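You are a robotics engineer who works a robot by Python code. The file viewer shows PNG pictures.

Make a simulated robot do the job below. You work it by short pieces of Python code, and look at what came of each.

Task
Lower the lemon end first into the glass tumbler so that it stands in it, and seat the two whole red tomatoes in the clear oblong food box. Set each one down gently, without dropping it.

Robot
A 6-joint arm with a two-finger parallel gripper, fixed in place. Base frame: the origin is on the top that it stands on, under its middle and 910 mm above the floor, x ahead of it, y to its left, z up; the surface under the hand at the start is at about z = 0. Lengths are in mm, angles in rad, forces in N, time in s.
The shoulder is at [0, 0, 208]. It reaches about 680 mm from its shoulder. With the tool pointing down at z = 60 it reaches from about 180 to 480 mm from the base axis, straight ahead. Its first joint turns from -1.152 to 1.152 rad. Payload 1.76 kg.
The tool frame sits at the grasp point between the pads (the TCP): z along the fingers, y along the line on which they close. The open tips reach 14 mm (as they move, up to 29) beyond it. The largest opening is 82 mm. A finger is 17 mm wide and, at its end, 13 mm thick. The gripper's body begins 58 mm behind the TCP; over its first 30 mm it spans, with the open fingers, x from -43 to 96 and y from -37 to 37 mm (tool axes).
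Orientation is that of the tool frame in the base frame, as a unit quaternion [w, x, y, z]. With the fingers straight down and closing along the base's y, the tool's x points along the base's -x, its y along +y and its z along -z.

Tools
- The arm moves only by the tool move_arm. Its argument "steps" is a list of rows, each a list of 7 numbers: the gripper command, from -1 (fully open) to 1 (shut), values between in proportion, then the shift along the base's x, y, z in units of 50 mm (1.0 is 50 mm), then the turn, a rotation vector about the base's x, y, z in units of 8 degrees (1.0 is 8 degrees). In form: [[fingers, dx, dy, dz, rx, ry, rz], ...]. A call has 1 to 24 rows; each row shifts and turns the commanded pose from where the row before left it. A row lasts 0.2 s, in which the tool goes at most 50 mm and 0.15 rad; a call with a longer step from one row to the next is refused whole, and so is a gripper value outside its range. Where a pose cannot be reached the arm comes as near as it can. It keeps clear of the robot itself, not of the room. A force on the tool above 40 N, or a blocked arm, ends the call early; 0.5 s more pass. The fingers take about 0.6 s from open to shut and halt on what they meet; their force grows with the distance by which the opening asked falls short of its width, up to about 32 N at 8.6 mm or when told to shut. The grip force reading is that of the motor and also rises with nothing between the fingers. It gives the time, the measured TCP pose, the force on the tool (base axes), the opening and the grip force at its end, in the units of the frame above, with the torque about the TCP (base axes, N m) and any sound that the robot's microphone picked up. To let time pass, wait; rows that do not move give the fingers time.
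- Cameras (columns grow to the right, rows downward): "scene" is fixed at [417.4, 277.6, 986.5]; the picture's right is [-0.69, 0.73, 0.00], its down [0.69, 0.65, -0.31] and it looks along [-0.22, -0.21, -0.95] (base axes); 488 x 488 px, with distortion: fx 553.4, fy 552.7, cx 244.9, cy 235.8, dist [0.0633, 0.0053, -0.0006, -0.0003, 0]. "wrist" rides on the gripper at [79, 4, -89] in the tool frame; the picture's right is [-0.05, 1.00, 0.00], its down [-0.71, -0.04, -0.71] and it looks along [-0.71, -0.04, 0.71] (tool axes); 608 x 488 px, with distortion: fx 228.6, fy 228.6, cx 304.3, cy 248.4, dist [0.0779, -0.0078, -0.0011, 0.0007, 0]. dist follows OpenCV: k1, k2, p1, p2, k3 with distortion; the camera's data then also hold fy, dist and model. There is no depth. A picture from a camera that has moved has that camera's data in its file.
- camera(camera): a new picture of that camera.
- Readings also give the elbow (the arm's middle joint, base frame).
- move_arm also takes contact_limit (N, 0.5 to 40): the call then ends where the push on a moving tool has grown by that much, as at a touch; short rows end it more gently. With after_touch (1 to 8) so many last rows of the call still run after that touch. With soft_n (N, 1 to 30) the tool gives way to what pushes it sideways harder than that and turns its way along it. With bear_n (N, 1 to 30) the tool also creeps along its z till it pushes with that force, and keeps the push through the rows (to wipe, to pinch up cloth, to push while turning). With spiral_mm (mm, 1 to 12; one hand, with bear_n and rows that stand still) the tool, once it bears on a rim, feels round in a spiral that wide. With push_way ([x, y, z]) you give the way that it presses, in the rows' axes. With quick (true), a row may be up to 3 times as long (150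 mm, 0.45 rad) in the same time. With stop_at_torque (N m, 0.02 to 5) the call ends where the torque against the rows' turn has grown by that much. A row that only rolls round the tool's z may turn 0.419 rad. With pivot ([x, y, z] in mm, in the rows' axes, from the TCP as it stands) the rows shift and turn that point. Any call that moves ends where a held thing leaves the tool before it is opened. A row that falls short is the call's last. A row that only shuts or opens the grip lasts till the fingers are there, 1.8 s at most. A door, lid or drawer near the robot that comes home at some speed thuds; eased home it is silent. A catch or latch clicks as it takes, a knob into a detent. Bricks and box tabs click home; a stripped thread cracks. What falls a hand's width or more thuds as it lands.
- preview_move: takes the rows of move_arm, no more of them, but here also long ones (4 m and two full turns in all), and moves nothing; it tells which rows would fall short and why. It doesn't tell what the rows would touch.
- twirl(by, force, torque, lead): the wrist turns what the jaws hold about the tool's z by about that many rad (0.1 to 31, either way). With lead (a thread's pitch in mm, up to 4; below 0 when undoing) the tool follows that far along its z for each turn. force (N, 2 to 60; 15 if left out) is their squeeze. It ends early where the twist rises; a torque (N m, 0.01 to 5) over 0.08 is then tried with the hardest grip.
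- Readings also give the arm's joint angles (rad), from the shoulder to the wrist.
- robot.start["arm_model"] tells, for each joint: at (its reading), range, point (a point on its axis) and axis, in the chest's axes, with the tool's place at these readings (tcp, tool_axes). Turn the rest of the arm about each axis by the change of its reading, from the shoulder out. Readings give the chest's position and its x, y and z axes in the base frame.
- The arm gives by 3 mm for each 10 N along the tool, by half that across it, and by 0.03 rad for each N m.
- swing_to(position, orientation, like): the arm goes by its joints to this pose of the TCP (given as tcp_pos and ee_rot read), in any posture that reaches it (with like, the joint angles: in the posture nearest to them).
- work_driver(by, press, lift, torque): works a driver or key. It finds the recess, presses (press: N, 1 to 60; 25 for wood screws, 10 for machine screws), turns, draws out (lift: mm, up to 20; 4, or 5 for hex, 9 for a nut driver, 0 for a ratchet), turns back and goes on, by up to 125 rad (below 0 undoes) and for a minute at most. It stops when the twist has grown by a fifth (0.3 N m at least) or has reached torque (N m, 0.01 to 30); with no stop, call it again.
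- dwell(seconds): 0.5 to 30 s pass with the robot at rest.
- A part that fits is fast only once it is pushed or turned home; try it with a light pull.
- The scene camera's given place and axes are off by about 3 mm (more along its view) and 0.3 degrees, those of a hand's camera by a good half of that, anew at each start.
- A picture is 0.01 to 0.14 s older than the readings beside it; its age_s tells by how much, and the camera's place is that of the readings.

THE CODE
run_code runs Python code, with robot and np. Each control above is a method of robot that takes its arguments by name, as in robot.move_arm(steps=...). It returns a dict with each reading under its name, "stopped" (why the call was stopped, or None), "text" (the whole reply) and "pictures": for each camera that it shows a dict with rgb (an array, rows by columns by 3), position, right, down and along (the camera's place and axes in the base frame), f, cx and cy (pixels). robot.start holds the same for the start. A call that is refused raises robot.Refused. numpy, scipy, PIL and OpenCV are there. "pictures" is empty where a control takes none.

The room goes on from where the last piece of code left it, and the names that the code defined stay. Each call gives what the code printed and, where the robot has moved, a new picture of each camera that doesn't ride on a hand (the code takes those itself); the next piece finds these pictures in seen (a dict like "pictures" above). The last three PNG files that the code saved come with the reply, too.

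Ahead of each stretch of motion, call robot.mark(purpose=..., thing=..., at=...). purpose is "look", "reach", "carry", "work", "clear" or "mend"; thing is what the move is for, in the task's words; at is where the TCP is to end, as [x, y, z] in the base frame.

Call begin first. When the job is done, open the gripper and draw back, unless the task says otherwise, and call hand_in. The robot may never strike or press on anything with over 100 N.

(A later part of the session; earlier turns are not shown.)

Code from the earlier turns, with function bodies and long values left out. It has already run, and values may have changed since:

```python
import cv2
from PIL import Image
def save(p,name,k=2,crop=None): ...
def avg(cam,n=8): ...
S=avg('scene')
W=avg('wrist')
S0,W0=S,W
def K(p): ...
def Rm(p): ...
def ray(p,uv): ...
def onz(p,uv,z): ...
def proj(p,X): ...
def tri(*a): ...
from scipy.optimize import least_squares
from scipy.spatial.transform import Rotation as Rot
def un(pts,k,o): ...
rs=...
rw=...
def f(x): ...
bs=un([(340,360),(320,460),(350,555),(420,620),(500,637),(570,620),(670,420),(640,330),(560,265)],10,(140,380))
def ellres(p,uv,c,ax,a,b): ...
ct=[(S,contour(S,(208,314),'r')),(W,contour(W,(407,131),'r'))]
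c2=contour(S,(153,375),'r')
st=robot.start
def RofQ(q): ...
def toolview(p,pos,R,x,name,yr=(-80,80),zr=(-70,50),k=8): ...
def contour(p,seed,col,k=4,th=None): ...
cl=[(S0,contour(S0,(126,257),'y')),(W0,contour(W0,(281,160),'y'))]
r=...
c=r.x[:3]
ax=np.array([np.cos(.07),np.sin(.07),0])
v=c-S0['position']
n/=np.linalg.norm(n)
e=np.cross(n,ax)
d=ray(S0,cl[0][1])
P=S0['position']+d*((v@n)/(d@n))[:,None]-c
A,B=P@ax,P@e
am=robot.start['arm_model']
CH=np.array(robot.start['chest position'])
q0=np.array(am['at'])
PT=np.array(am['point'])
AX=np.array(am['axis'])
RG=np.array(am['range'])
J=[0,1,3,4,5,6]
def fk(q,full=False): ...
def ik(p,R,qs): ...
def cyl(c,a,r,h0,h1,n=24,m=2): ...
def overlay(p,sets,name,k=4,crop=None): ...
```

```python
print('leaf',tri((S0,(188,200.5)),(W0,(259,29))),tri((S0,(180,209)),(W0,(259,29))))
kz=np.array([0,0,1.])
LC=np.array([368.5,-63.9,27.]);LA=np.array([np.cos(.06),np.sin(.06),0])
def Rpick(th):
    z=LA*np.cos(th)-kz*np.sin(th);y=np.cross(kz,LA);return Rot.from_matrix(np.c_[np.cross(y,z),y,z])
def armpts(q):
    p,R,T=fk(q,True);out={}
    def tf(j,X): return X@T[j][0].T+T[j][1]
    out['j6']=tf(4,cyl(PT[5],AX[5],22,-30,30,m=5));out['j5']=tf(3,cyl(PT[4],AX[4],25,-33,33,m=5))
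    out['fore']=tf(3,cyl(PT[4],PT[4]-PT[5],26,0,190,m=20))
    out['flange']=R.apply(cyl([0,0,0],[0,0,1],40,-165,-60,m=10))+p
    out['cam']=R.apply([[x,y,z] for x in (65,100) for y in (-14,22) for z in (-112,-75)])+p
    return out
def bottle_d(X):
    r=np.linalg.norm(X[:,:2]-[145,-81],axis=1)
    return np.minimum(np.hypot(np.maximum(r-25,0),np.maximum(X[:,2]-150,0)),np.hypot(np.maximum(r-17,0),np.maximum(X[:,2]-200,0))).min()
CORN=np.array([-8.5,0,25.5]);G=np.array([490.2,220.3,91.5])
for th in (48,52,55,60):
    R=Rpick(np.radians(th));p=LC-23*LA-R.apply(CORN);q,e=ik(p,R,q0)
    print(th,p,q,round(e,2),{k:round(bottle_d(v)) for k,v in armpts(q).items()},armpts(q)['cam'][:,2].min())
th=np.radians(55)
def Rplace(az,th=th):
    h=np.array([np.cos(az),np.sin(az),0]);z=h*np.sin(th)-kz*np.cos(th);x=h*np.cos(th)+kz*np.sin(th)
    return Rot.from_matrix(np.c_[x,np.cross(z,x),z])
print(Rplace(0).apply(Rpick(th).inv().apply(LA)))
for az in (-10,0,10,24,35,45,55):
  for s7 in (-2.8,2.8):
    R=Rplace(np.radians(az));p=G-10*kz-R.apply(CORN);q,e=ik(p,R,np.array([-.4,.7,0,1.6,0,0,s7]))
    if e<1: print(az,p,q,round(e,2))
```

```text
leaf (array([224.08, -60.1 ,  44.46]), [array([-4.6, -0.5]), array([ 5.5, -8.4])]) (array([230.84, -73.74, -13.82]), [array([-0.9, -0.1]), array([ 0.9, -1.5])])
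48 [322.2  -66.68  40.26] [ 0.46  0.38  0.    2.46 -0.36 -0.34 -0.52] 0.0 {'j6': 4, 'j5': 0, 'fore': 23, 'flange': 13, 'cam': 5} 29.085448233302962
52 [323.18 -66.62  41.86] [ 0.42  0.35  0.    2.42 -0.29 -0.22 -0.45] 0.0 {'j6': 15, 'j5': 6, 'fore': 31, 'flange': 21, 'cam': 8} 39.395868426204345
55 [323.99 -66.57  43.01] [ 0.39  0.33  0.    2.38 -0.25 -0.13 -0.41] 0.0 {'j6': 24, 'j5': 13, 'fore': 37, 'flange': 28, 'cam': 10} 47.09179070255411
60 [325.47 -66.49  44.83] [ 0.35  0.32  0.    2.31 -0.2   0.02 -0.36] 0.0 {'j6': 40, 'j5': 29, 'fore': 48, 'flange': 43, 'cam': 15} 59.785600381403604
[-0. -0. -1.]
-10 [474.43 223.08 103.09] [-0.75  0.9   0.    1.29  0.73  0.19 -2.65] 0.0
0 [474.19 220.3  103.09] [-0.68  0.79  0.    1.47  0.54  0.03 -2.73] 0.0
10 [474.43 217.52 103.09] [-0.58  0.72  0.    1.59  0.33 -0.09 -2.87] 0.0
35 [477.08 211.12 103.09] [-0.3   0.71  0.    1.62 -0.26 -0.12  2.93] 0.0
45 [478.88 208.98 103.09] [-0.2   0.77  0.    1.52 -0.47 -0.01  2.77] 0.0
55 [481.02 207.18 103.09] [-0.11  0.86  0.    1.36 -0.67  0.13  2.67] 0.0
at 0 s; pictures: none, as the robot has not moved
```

```python
from scipy.spatial.transform import Slerp
last=robot.start
def pose(): return np.array(last['tcp_pos'],float),RofQ(last['ee_rot'])
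def gcmd(w): return float(np.clip(1-2*w/82,-1,1))
def ease(n): t=np.arange(1,n+1)/n; return .5-.5*np.cos(np.pi*t)
def rows_of(Ps,Rs,ws):
    p,R=pose();rows=[]
    for P,Q,w in zip(Ps,Rs,ws):
        rows.append([gcmd(w)]+((P-p)/50).tolist()+((Q*R.inv()).as_rotvec()/np.radians(8)).tolist());p,R=P,Q
    return rows
def bez(pts,t):
    pts=[np.array(p,float) for p in pts]
    while len(pts)>1: pts=[a*(1-t)+b*t for a,b in zip(pts[:-1],pts[1:])]
    return pts[0]
def path(P,Q,n,via=()):
    p,R=pose();sl=Slerp([0,1],Rot.concatenate([R,Q]));e=ease(n)
    return [bez([p,*via,P],t) for t in e],[sl(min(t,1)) for t in e]
def run(rows,**kw):
    global last
    last=robot.move_arm(steps=rows,**kw)
    print({k:last[k] for k in ('stopped','time_s','tcp_pos','contact_force','moment','grip_width','gripper_force')},[l for l in last['text'].split('\n') if 'sound' in l.lower() or 'heard' in l.lower()])
    return last
def check(Ps,Rs):
    q=np.array(last['joint angles']);m=1e9;qs=[];em=0
    for P,Q in zip(Ps,Rs):
        q,e=ik(P,Q,q);qs.append(q);em=max(e,em);m=min(m,min(bottle_d(v) for v in armpts(q).values()))
    print('ikerr',round(em,2),'bottle',round(m),'maxdq',np.abs(np.diff(qs,axis=0)).max(0),'end',q);return m,em
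def wpic(n=5):
    p=avg('wrist',n);p['tcp'],p['R']=pose();return p
th=np.radians(57);RP=Rpick(th);PG=LC-23*LA-RP.apply(CORN)
Ps,Rs=path(PG+np.array([-8,0,38]),RP,11,via=[[320,-55,170]])
m,em=check(Ps,Rs)
rows=rows_of(Ps,Rs,np.linspace(82,64,12)[1:])
print(robot.preview_move(steps=rows)['text'])
if m>6 and em<1:
    robot.mark(purpose='reach',thing='lemon',at=PG.tolist())
    run(rows);W1=wpic();save(W1,'w.png',2);toolview(W1,*pose(),10,'a.png')
```

```text
ikerr 0.0 bottle 4 maxdq [0.05 0.04 0.   0.15 0.19 0.22 0.14] end [ 0.39  0.14  0.    2.37 -0.24  0.09 -0.36]
every row is in reach
at 0 s; pictures: scene
```

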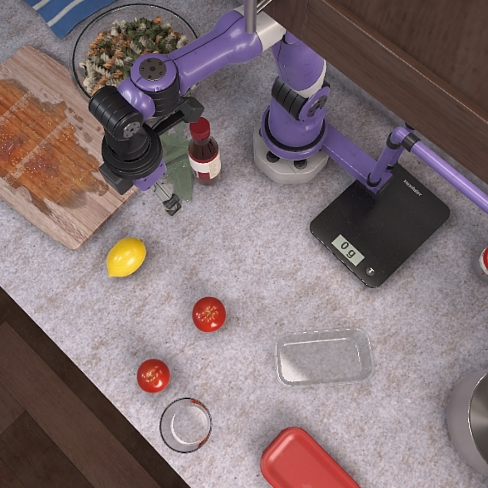

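```python
def jpath(P,Q,n,seed=None,bump=(0,0,0)):
    p,R=pose();qa,_=ik(p,R,np.array(last['joint angles']));qb,e=ik(P,Q,qa if seed is None else np.array(seed));assert e<1
    o=[(fk(qa+(qb-qa)*t),t) for t in ease(n)]
    return [a[0]+np.array(bump)*4*t*(1-t) for a,t in o],[a[1] for a,t in o]
Ps,Rs=jpath(PG+np.array([4,0,38]),RP,11)
m,em=check(Ps,Rs);print(np.array(Ps))
rows=rows_of(Ps,Rs,np.linspace(82,64,12)[1:])
print(robot.preview_move(steps=rows)['text'])
if m>10 and em<1:
    robot.mark(purpose='reach',thing='lemon',at=PG.tolist())
    run(rows);W1=wpic();save(W1,'w.png',2);toolview(W1,*pose(),10,'a.png')
```

```text
ikerr 0.0 bottle 16 maxdq [0.04 0.01 0.   0.13 0.03 0.22 0.04] end [ 0.37  0.18  0.    2.32 -0.23  0.1  -0.34]
[[298.07 -26.58 278.08]
 [306.69 -31.62 263.18]
 [318.37 -38.96 239.93]
 [329.97 -47.11 210.83]
 [338.66 -54.5  179.28]
 [342.8  -60.01 149.05]
 [342.37 -63.42 123.32]
 [338.71 -65.2  103.91]
 [333.92 -66.04  91.05]
 [330.04 -66.43  83.98]
 [328.56 -66.54  81.76]]
every row is in reach
{'stopped': None, 'time_s': 2.6, 'tcp_pos': [330.1, -65.2, 81.2], 'contact_force': [0.5, -0.3, -0.3], 'moment': [0.0, 0.0, -0.01], 'grip_width': 64.0, 'gripper_force': 0.0} []
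at 3 s; pictures: scene, w.png, a.png
```

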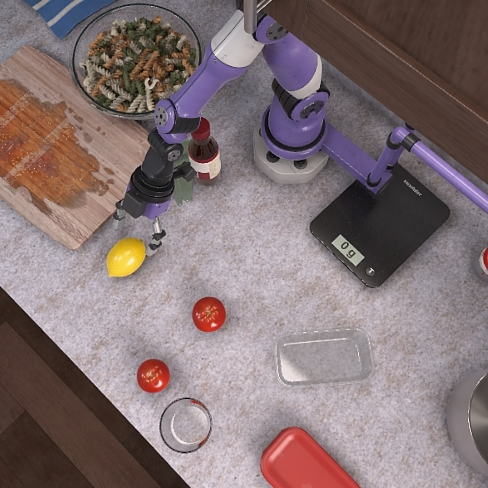

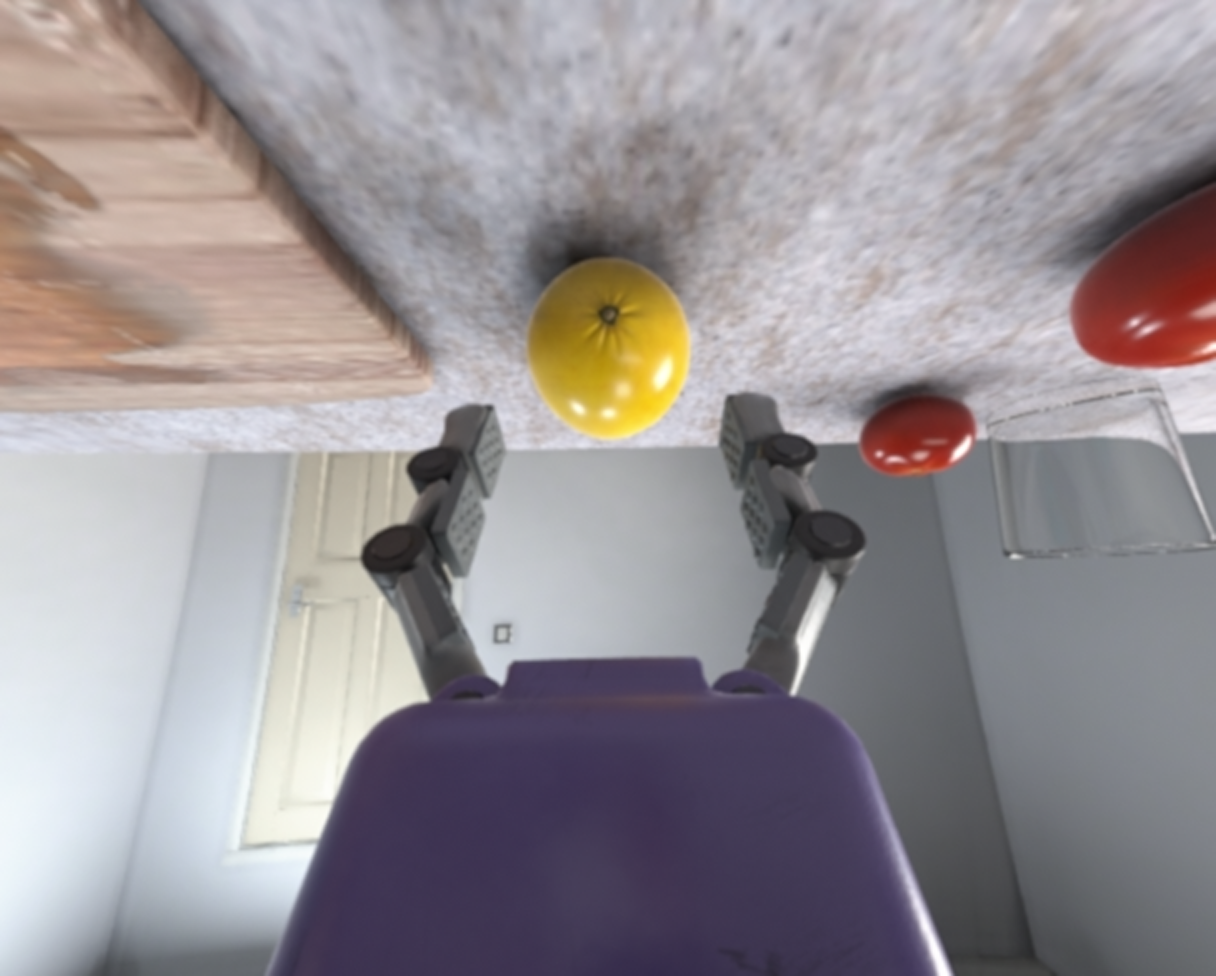

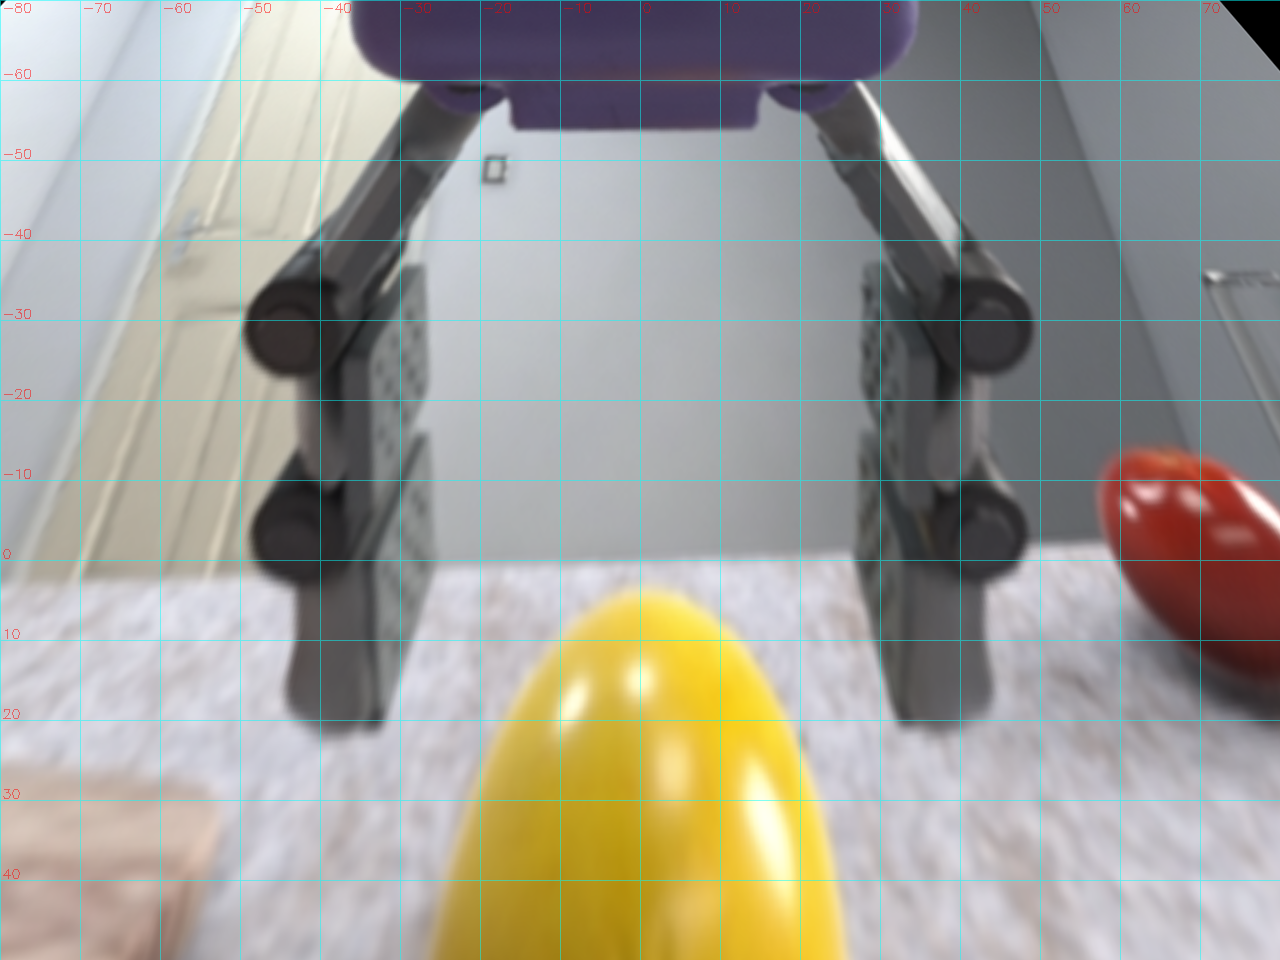

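```python
print({k:v for k,v in W1.items() if k in('position','right','down','along')},last['ee_rot'])
cl=[(S0,contour(S0,(126,257),'y')),(W0,contour(W0,(281,160),'y')),(W1,contour(W1,(304,180),'y'))]
r=least_squares(lambda x:np.concatenate([ellres(p,u,x[:3],np.array([np.cos(x[3]),np.sin(x[3]),x[6]]),x[4],x[5]) for p,u in cl]),[368,-64,25,0,38,28,0],loss='soft_l1');print('lemon',r.x,np.std(r.fun))
print('stem',tri((S0,un((550,180),12,(95,225))),(W0,un((322,162),10,(245,120))),(W1,(304.2,157))))
save(W1,'a.png',8,(478,175,608,295))
overlay(W1,[cyl([490.2,220.3,0],kz,38.6,91.5,91.5,m=1,n=40),cyl([490.2,220.3,0],kz,33,0,0,m=1,n=40),cyl([490.2,220.3,0],kz,29.5,10,10,m=1,n=40)],'b.png',8,(478,175,608,295))
S1=avg('scene',4);save(S1,'c.png',7,(90,100,240,290))
```

```text
{'position': array([214.1, -68.2, 111.1]), 'right': array([-0.02,  1.  ,  0.03]), 'down': array([ 0.21, -0.02,  0.98]), 'along': array([ 0.98,  0.02, -0.21])} [0.283, -0.029, 0.959, 0.007]
lemon [368.98 -63.74  25.49  -0.02  39.55  27.84  -0.31] 0.624376782604708
stem (array([329.51, -64.64,  35.03]), [array([-0.1,  0.3]), array([-0.1, -0.6]), array([-0.4,  0.9])])
at 3 s; pictures: a.png, b.png, c.png
```

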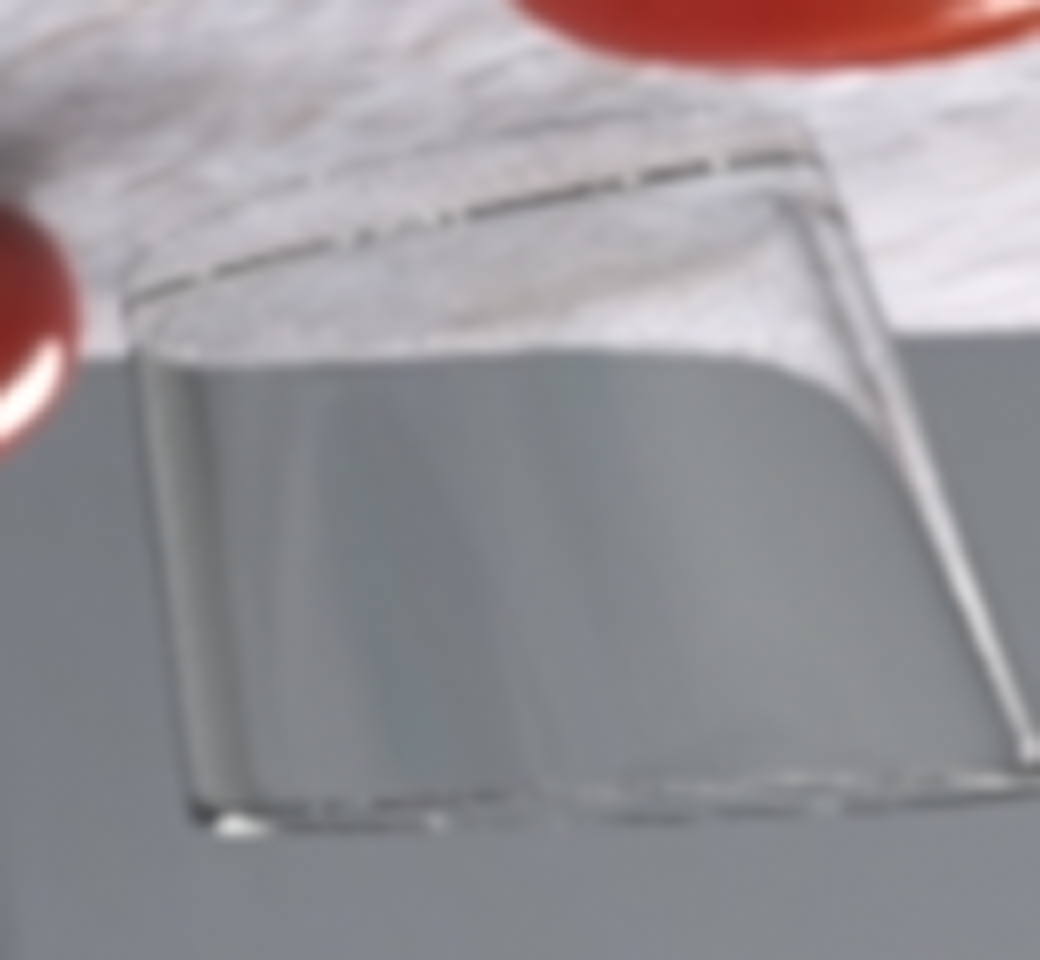

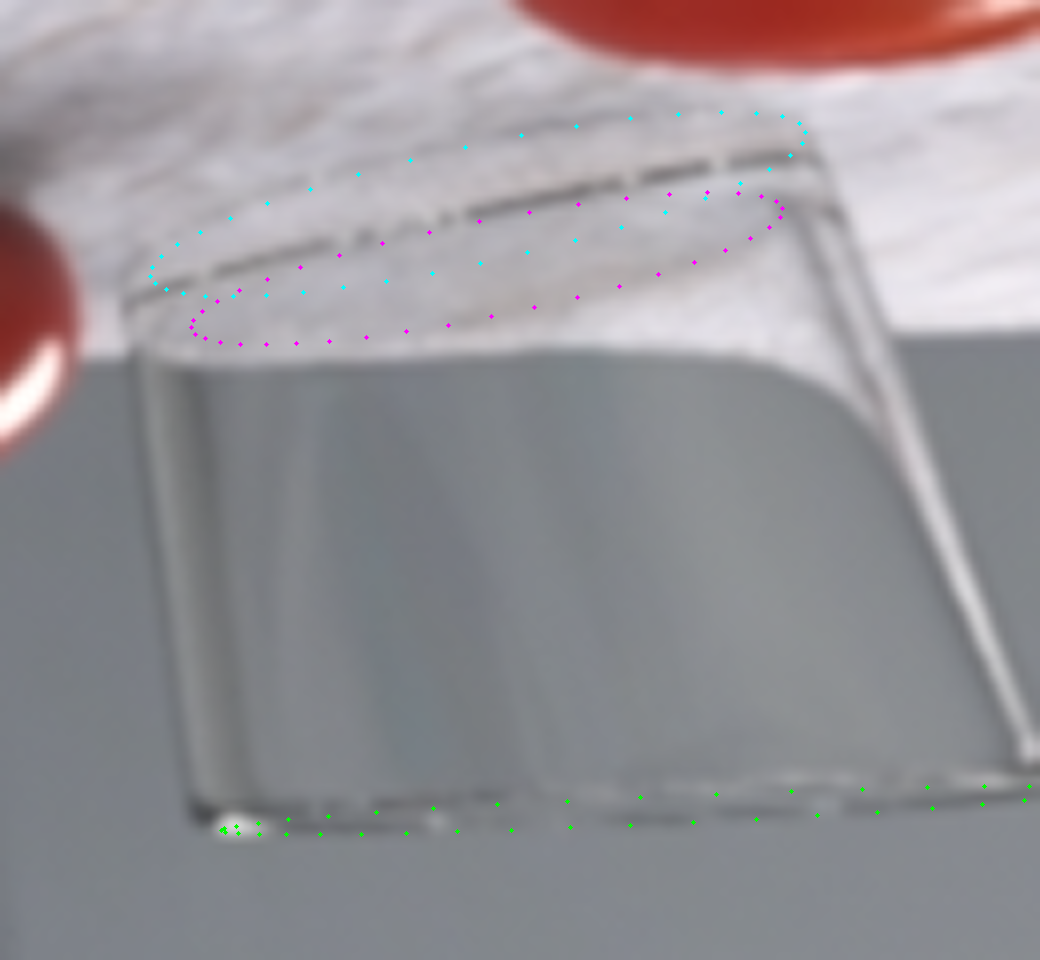

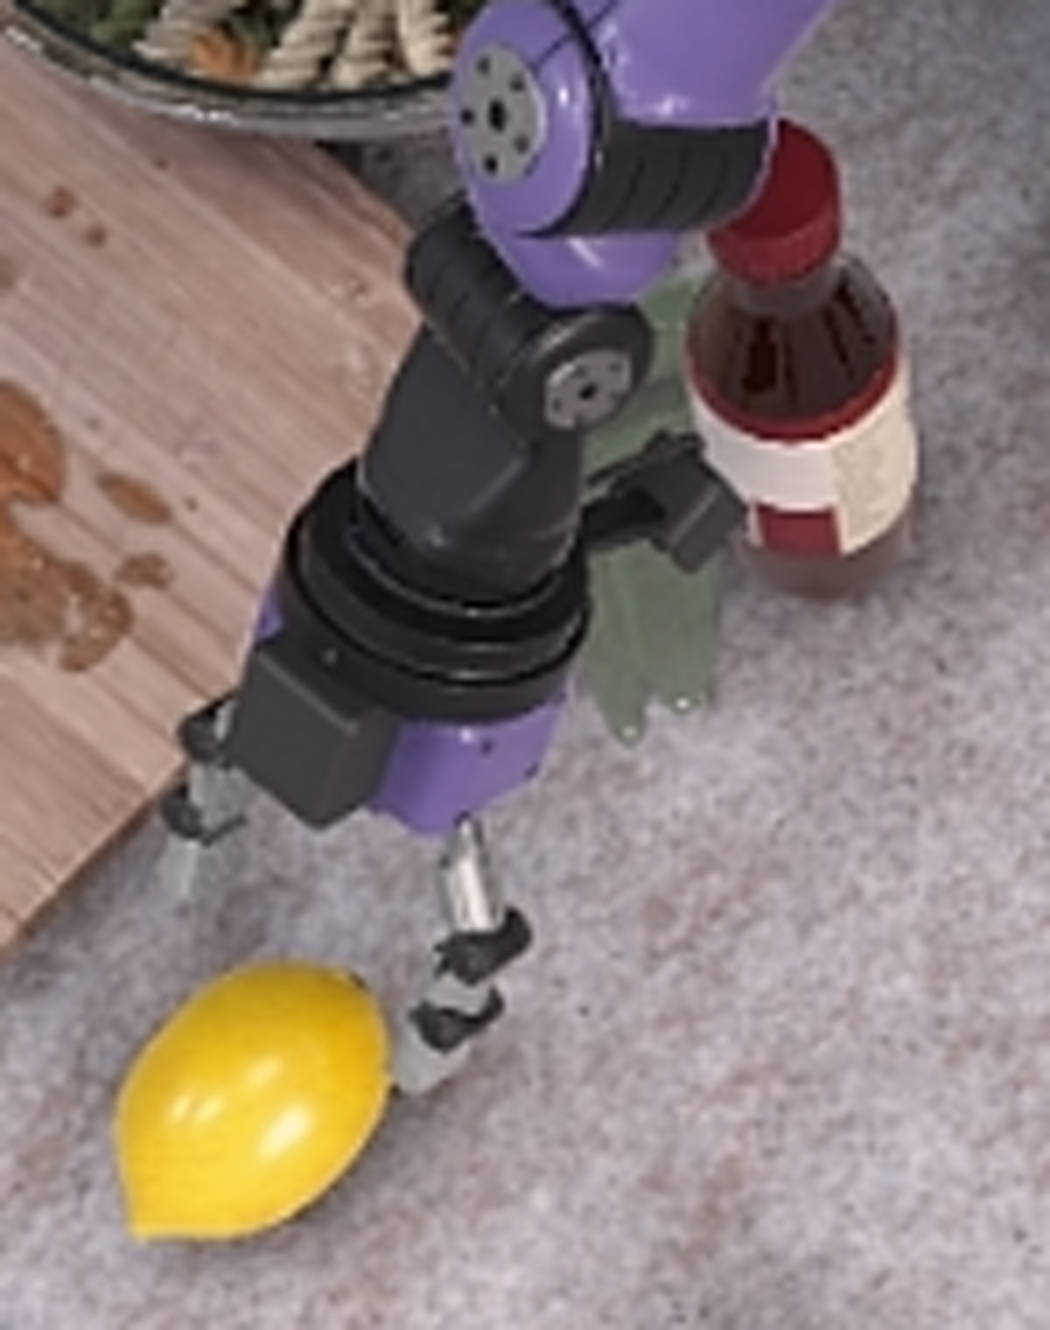

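```python
LA=np.array([np.cos(.01),np.sin(.01),0]);LC=np.array([369,-63.8,25.8])
tl=np.radians(13.5);LA3=LA*np.cos(tl)-kz*np.sin(tl)
RP=Rpick(np.radians(58));PG=LC-23.3*LA3-RP.apply(CORN);print(PG)
Ps,Rs=path(PG,RP,5);m,em=check(Ps,Rs)
assert m>10
robot.mark(purpose='reach',thing='lemon',at=PG.tolist())
run(rows_of(Ps+[PG]*2,Rs+[RP]*2,[64,64,64,60,56,50,44]))
W2=wpic();save(W2,'w.png',2);toolview(W2,*pose(),-8,'a.png',zr=(-50,70))
S2=avg('scene',4);save(S2,'c.png',10,(90,190,190,290))
```

```text
[325.62 -64.23  48.36]
ikerr 0.0 bottle 12 maxdq [0.01 0.03 0.   0.01 0.01 0.04 0.01] end [ 0.32  0.3   0.    2.35 -0.17 -0.04 -0.29]
{'stopped': None, 'time_s': 4.4, 'tcp_pos': [326.2, -65.1, 48.7], 'contact_force': [-0.4, 0.0, -0.4], 'moment': [-0.02, 0.01, 0.03], 'grip_width': 44.0, 'gripper_force': 0.6} []
at 4 s; pictures: scene, w.png, a.png, c.png
```

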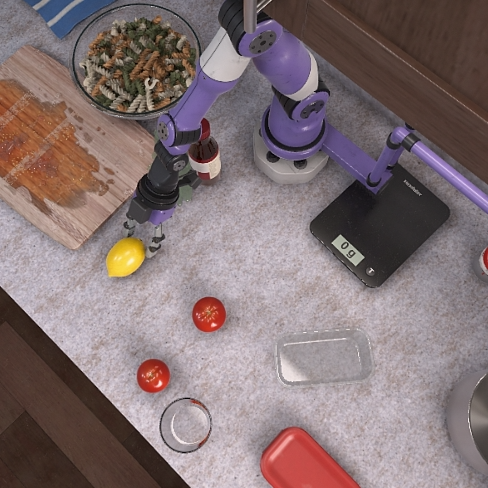

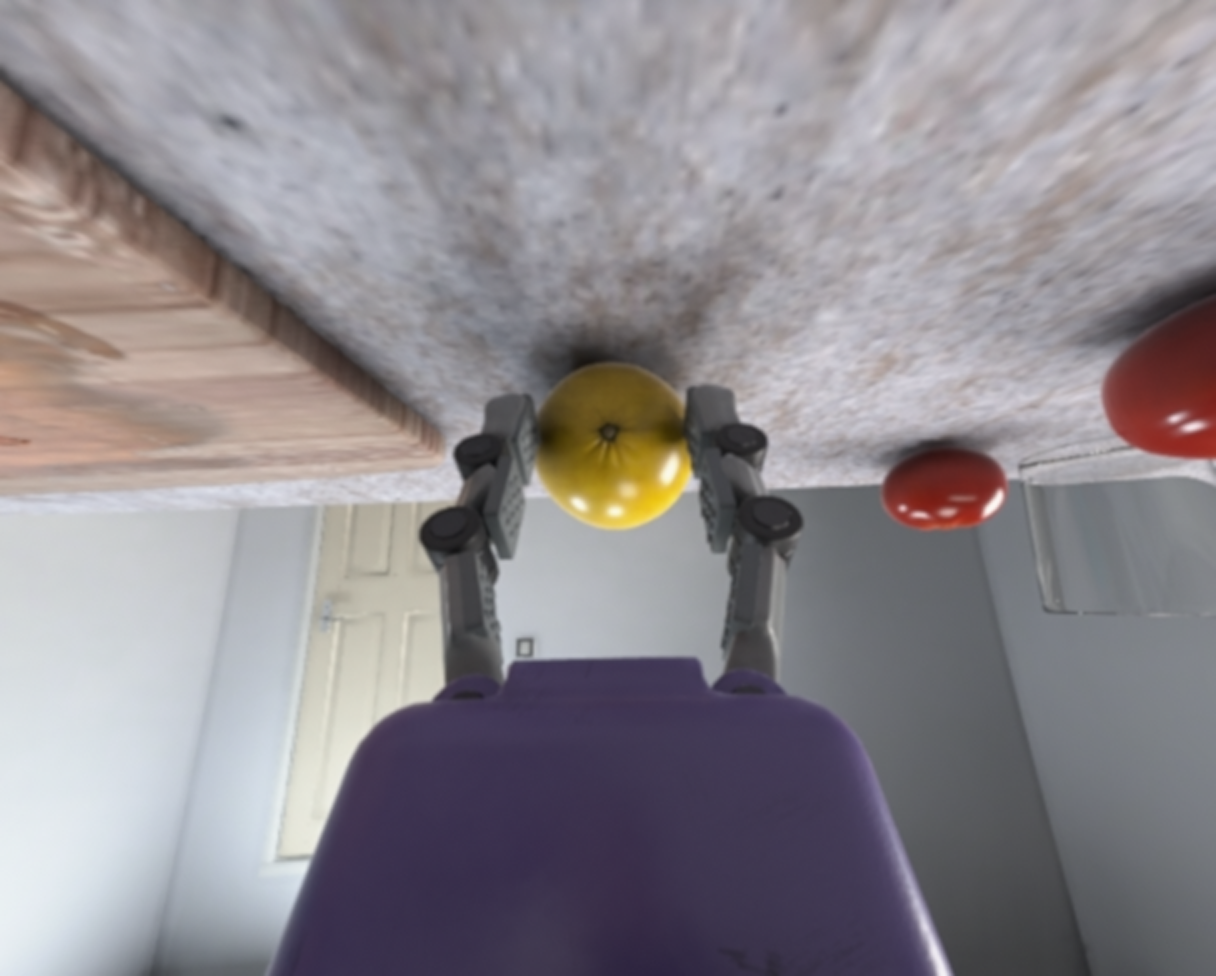

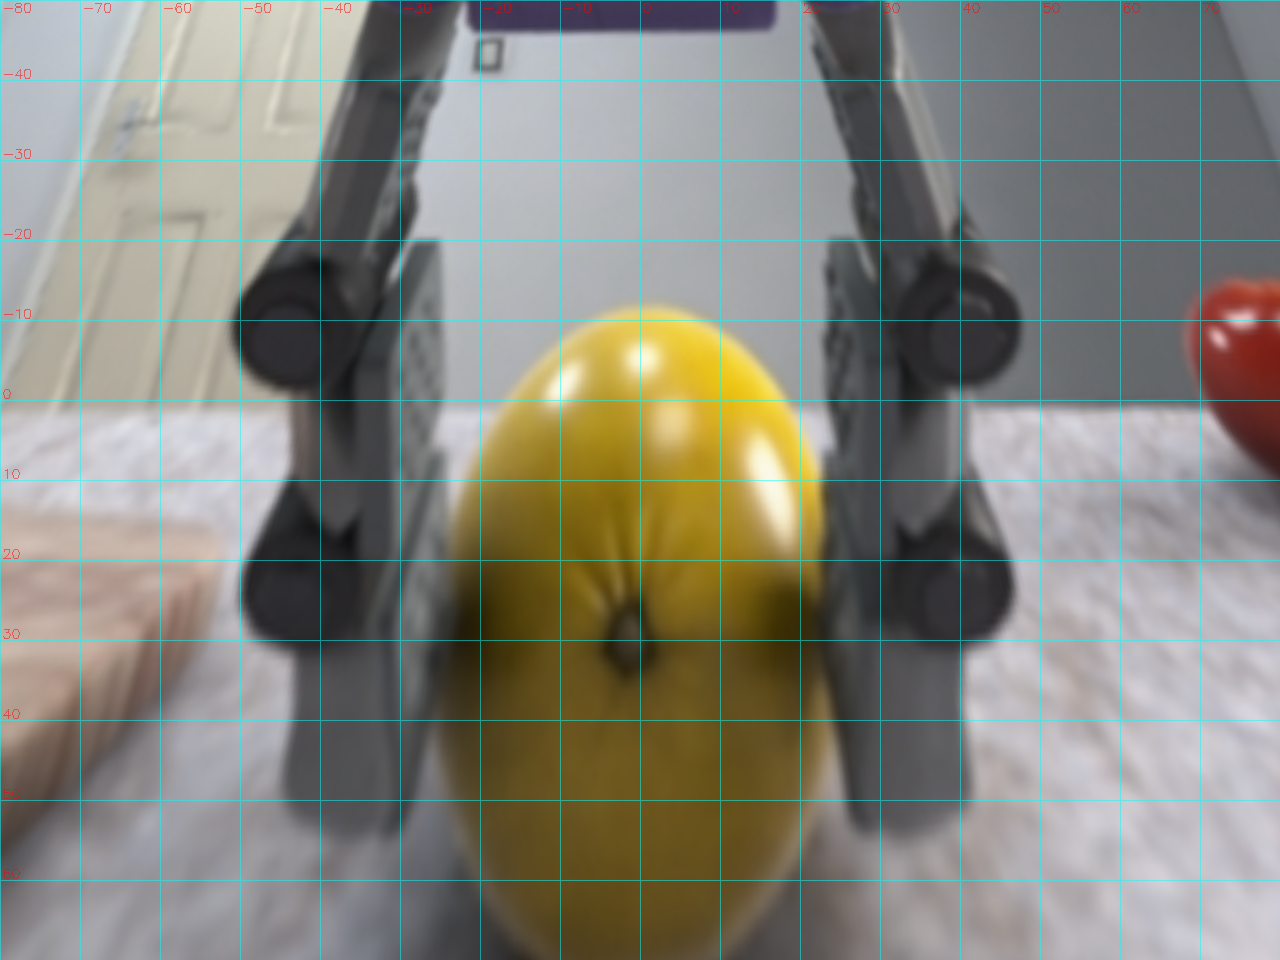

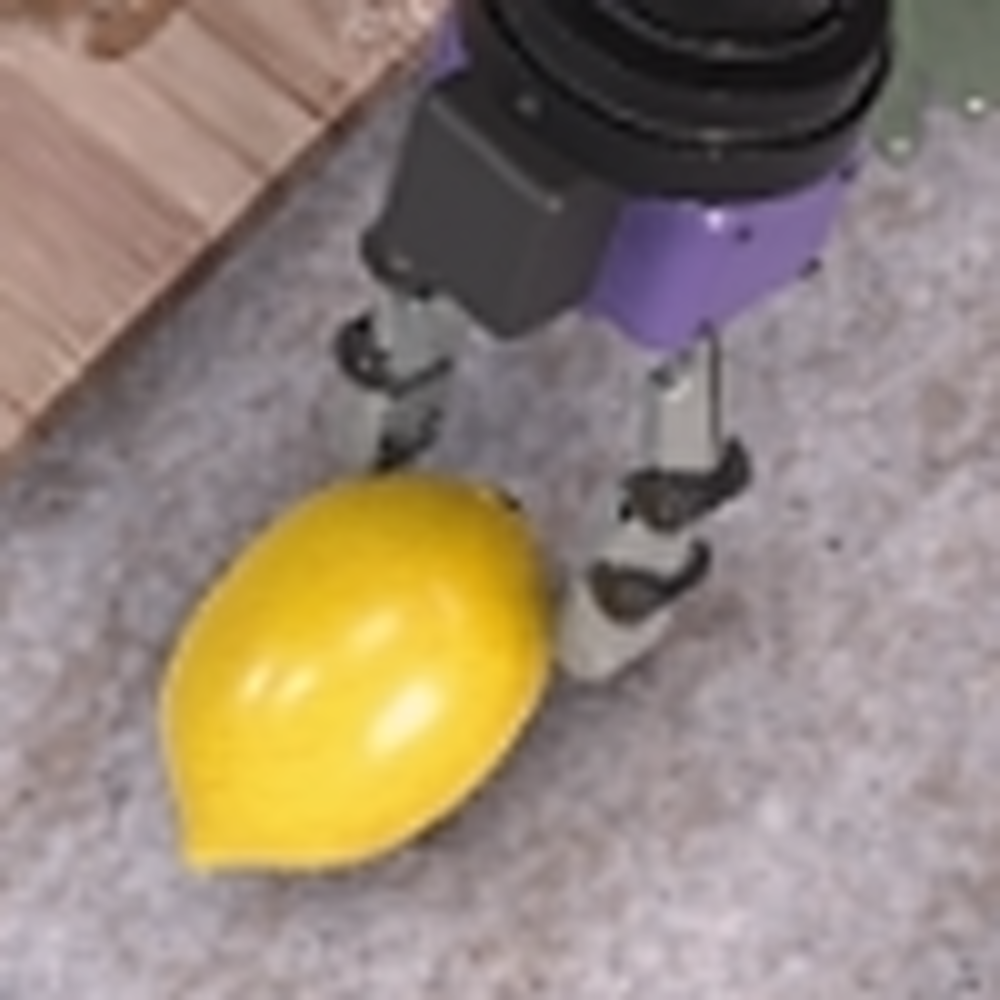

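```python
def cen(p,seed,col):
    c=contour(p,seed,col).astype(np.float32);M=cv2.moments(c);return np.array([M['m10']/M['m00'],M['m01']/M['m00']])
for s in (S0,S1,S2): 
    c=contour(s,(126,257),'y');P=onz(s,c,16)
    print(onz(s,[cen(s,(126,257),'y')],26),P[P[:,0].argmax()])
print(proj(W2,[329.5,-64.64,35.03]),tri((W1,(304.2,157)),(W2,(304.7,216))))
p,R=pose()
pads=np.array([[x,y,z] for x in (-8.5,8.5) for y in (-22,22) for z in (26,20,14,8,2)]);outer=np.array([[x,y,z] for x in (-8.5,8.5) for y in (-34,34) for z in (26,20)])
overlay(S2,[R.apply(pads)+p,R.apply(outer)+p],'c.png',14,(100,205,175,280))
overlay(W2,[R.apply(pads)+p,R.apply(outer)+p],'a.png',7,(220,165,395,290))
```

```text
[[368.8  -63.82  26.  ]] [411.31 -62.44  16.  ]
[[368.78 -63.81  26.  ]] [411.3  -63.77  16.  ]
[[368.96 -64.21  26.  ]] [411.61 -63.43  16.  ]
[[305.93 215.37]] (array([325.78, -64.9 ,  36.87]), [array([-0.7, -0.1]), array([0.7, 0.1])])
at 4 s; pictures: c.png, a.png
```

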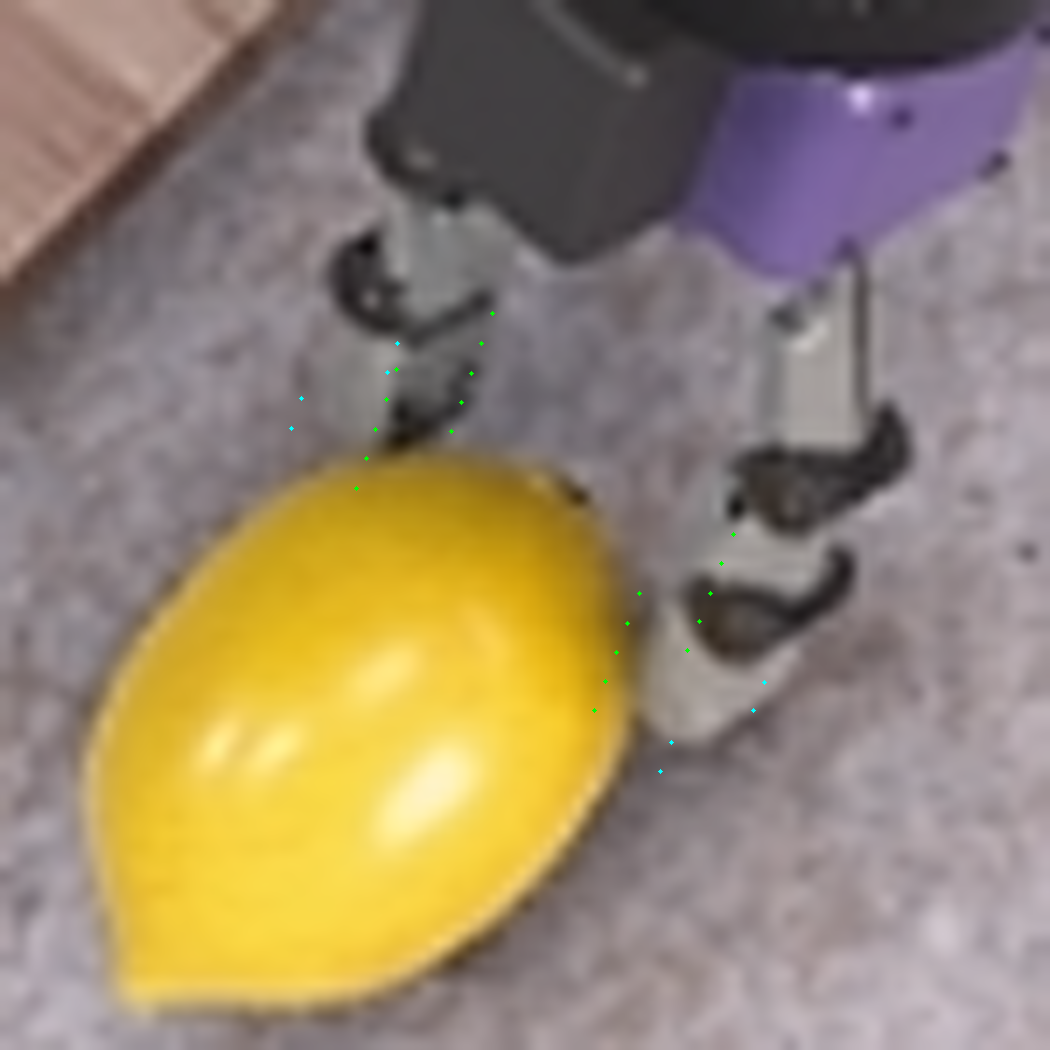

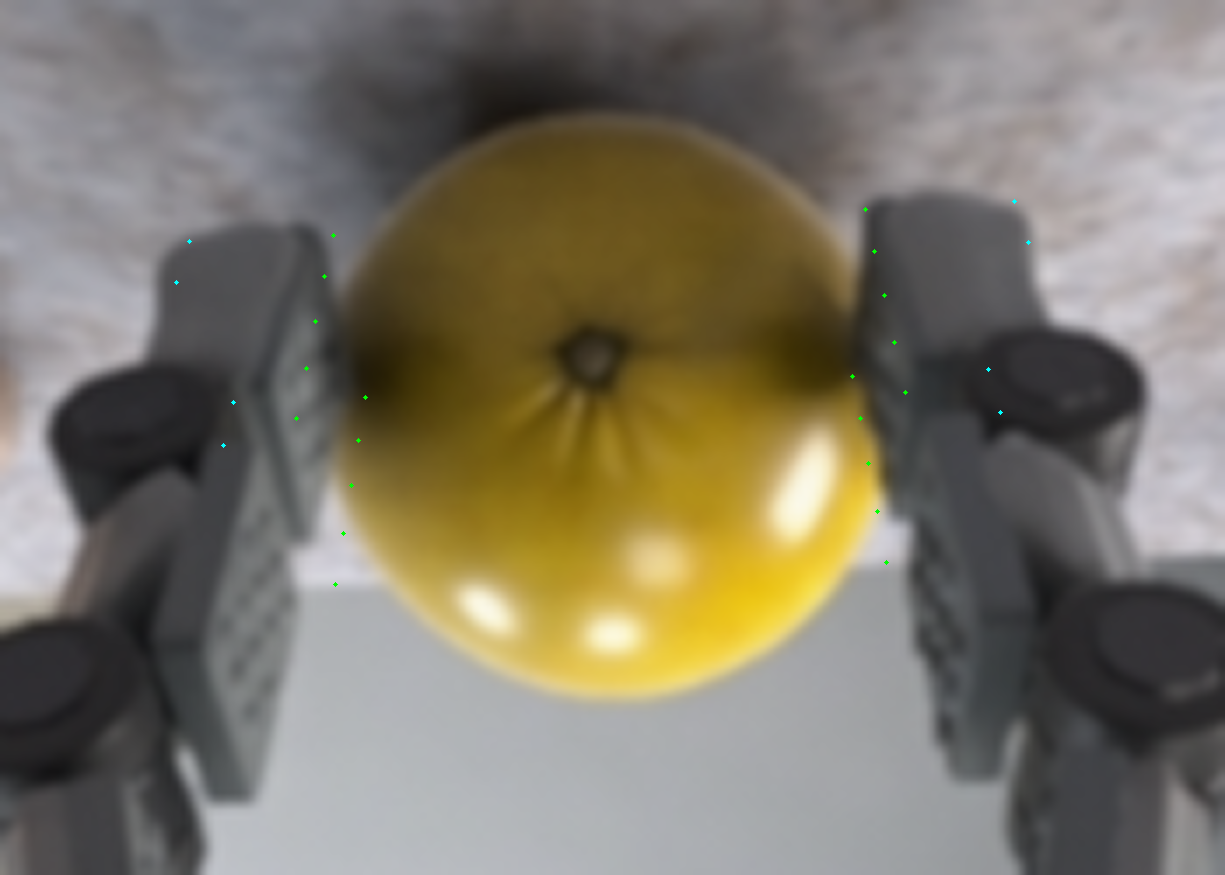

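```python
run([[gcmd(40),0,0,0,0,0,0]]*2)
W3=wpic();S3=avg('scene',4)
print(onz(S3,[cen(S3,(126,257),'y')],26))
save(W3,'a.png',7,(220,165,395,290));save(S3,'c.png',14,(100,205,175,280))
```

```text
{'stopped': None, 'time_s': 5.0, 'tcp_pos': [326.0, -65.1, 49.0], 'contact_force': [-1.0, 0.7, 1.5], 'moment': [0.02, -0.01, -0.01], 'grip_width': 41.6, 'gripper_force': 4.6} []
[[369.63 -64.38  26.  ]]
at 5 s; pictures: scene, a.png, c.png
```

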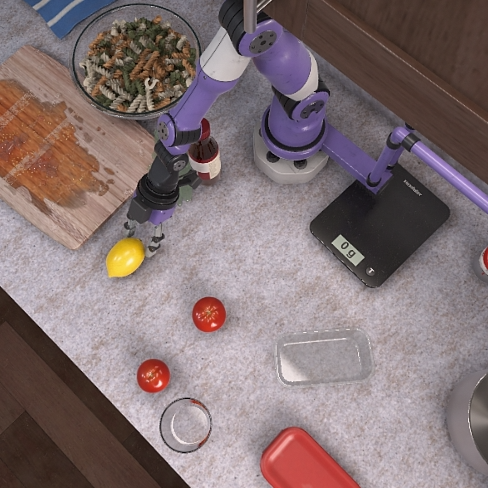

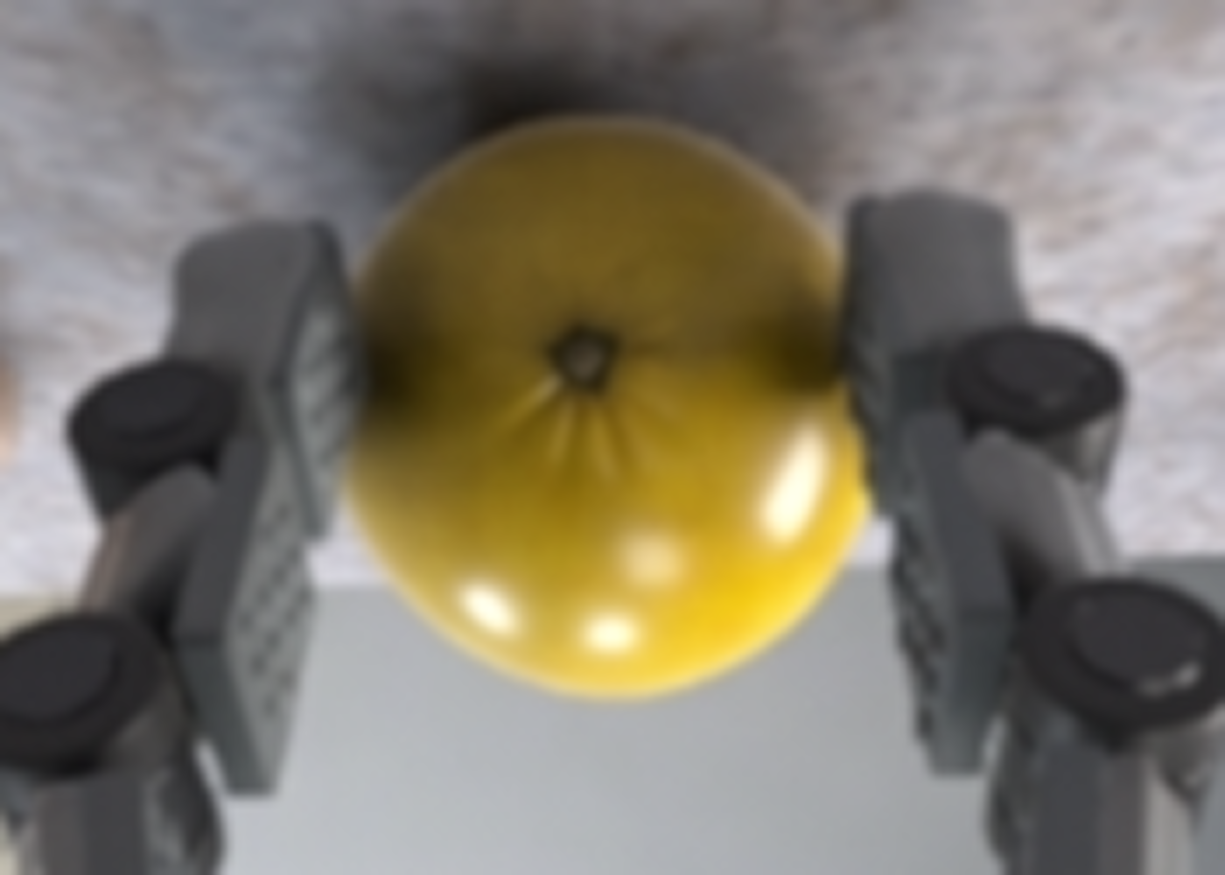

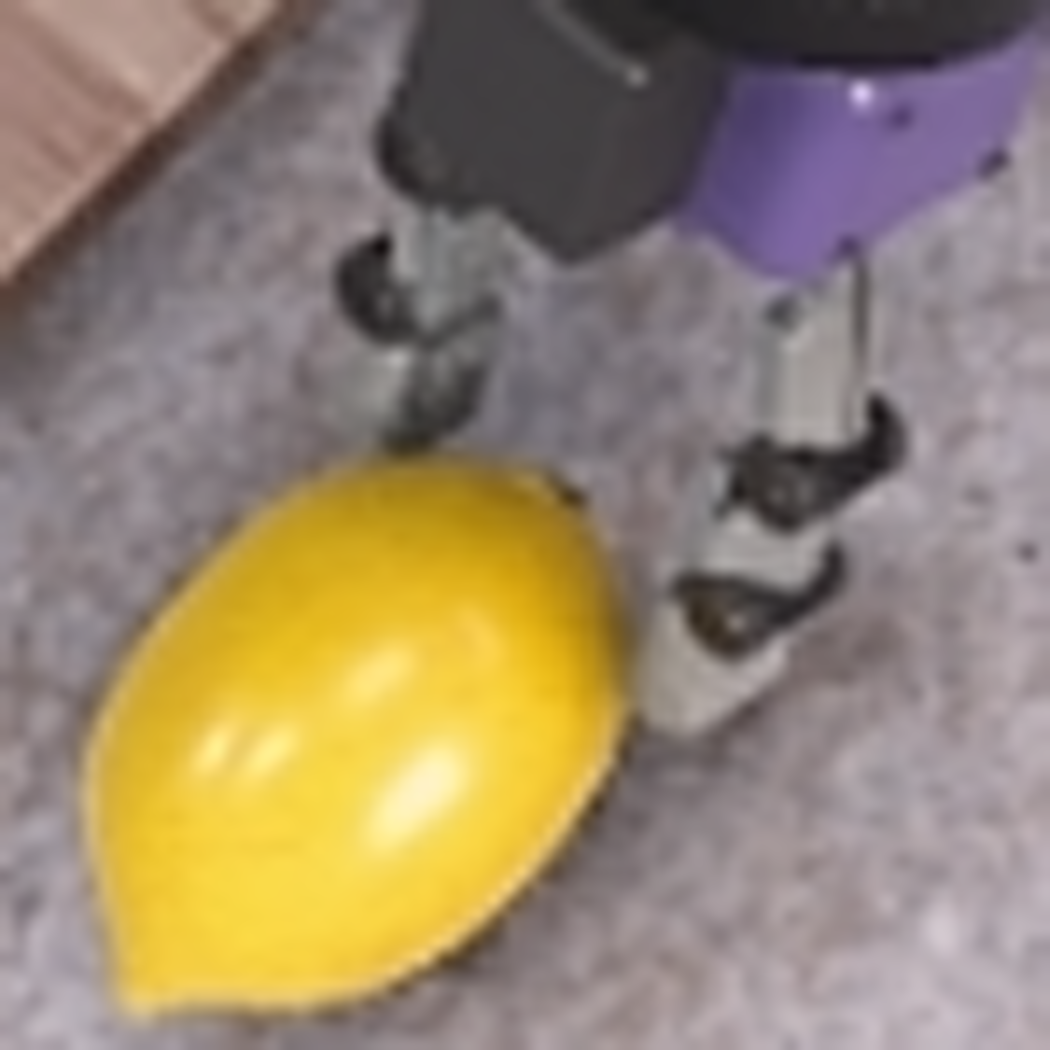

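```python
run([[gcmd(36.8),0,0,0,0,0,0]])
S3=avg('scene',2);print(onz(S3,[cen(S3,(126,257),'y')],26))
last=robot.dwell(seconds=0.6);print(last['text'])
W3=wpic(3);S3=avg('scene',3)
print(onz(S3,[cen(S3,(126,257),'y')],26))
save(W3,'a.png',7,(220,165,395,290));save(S3,'c.png',14,(100,205,175,280))
```

```text
{'stopped': 'stopped in row 1: the held thing left the tool; the commanded pose is now the measured one', 'time_s': 6.0, 'tcp_pos': [325.8, -65.1, 49.2], 'contact_force': [-0.6, 0.1, 0.9], 'moment': [-0.02, -0.02, 0.0], 'grip_width': 36.7, 'gripper_force': 0.8} []
[[373.32 -64.62  26.  ]]
time_s: 6.6
tcp_pos: [325.7, -65.1, 49.2]
ee_rot: [0.277, -0.006, 0.961, 0.004]
contact_force: [0.2, -0.8, -0.2]
mean force: [-0.77, -0.01, 0.26]
moment: [0.0, -0.01, 0.01]
grip_width: 36.2
gripper_force: 0.3
joint angles: [0.337, 0.297, 0.0, 2.349, -0.188, -0.037, -0.305]
elbow: [83.5, -29.4, 422.4]
chest position: [0.1, 0.0, 207.3]
chest axes: [[1.0, 0.0, 0.0], [0.0, 1.0, 0.0], [0.0, 0.0, 1.0]]
[[373.39 -64.63  26.  ]]
at 7 s; pictures: scene, a.png, c.png
```

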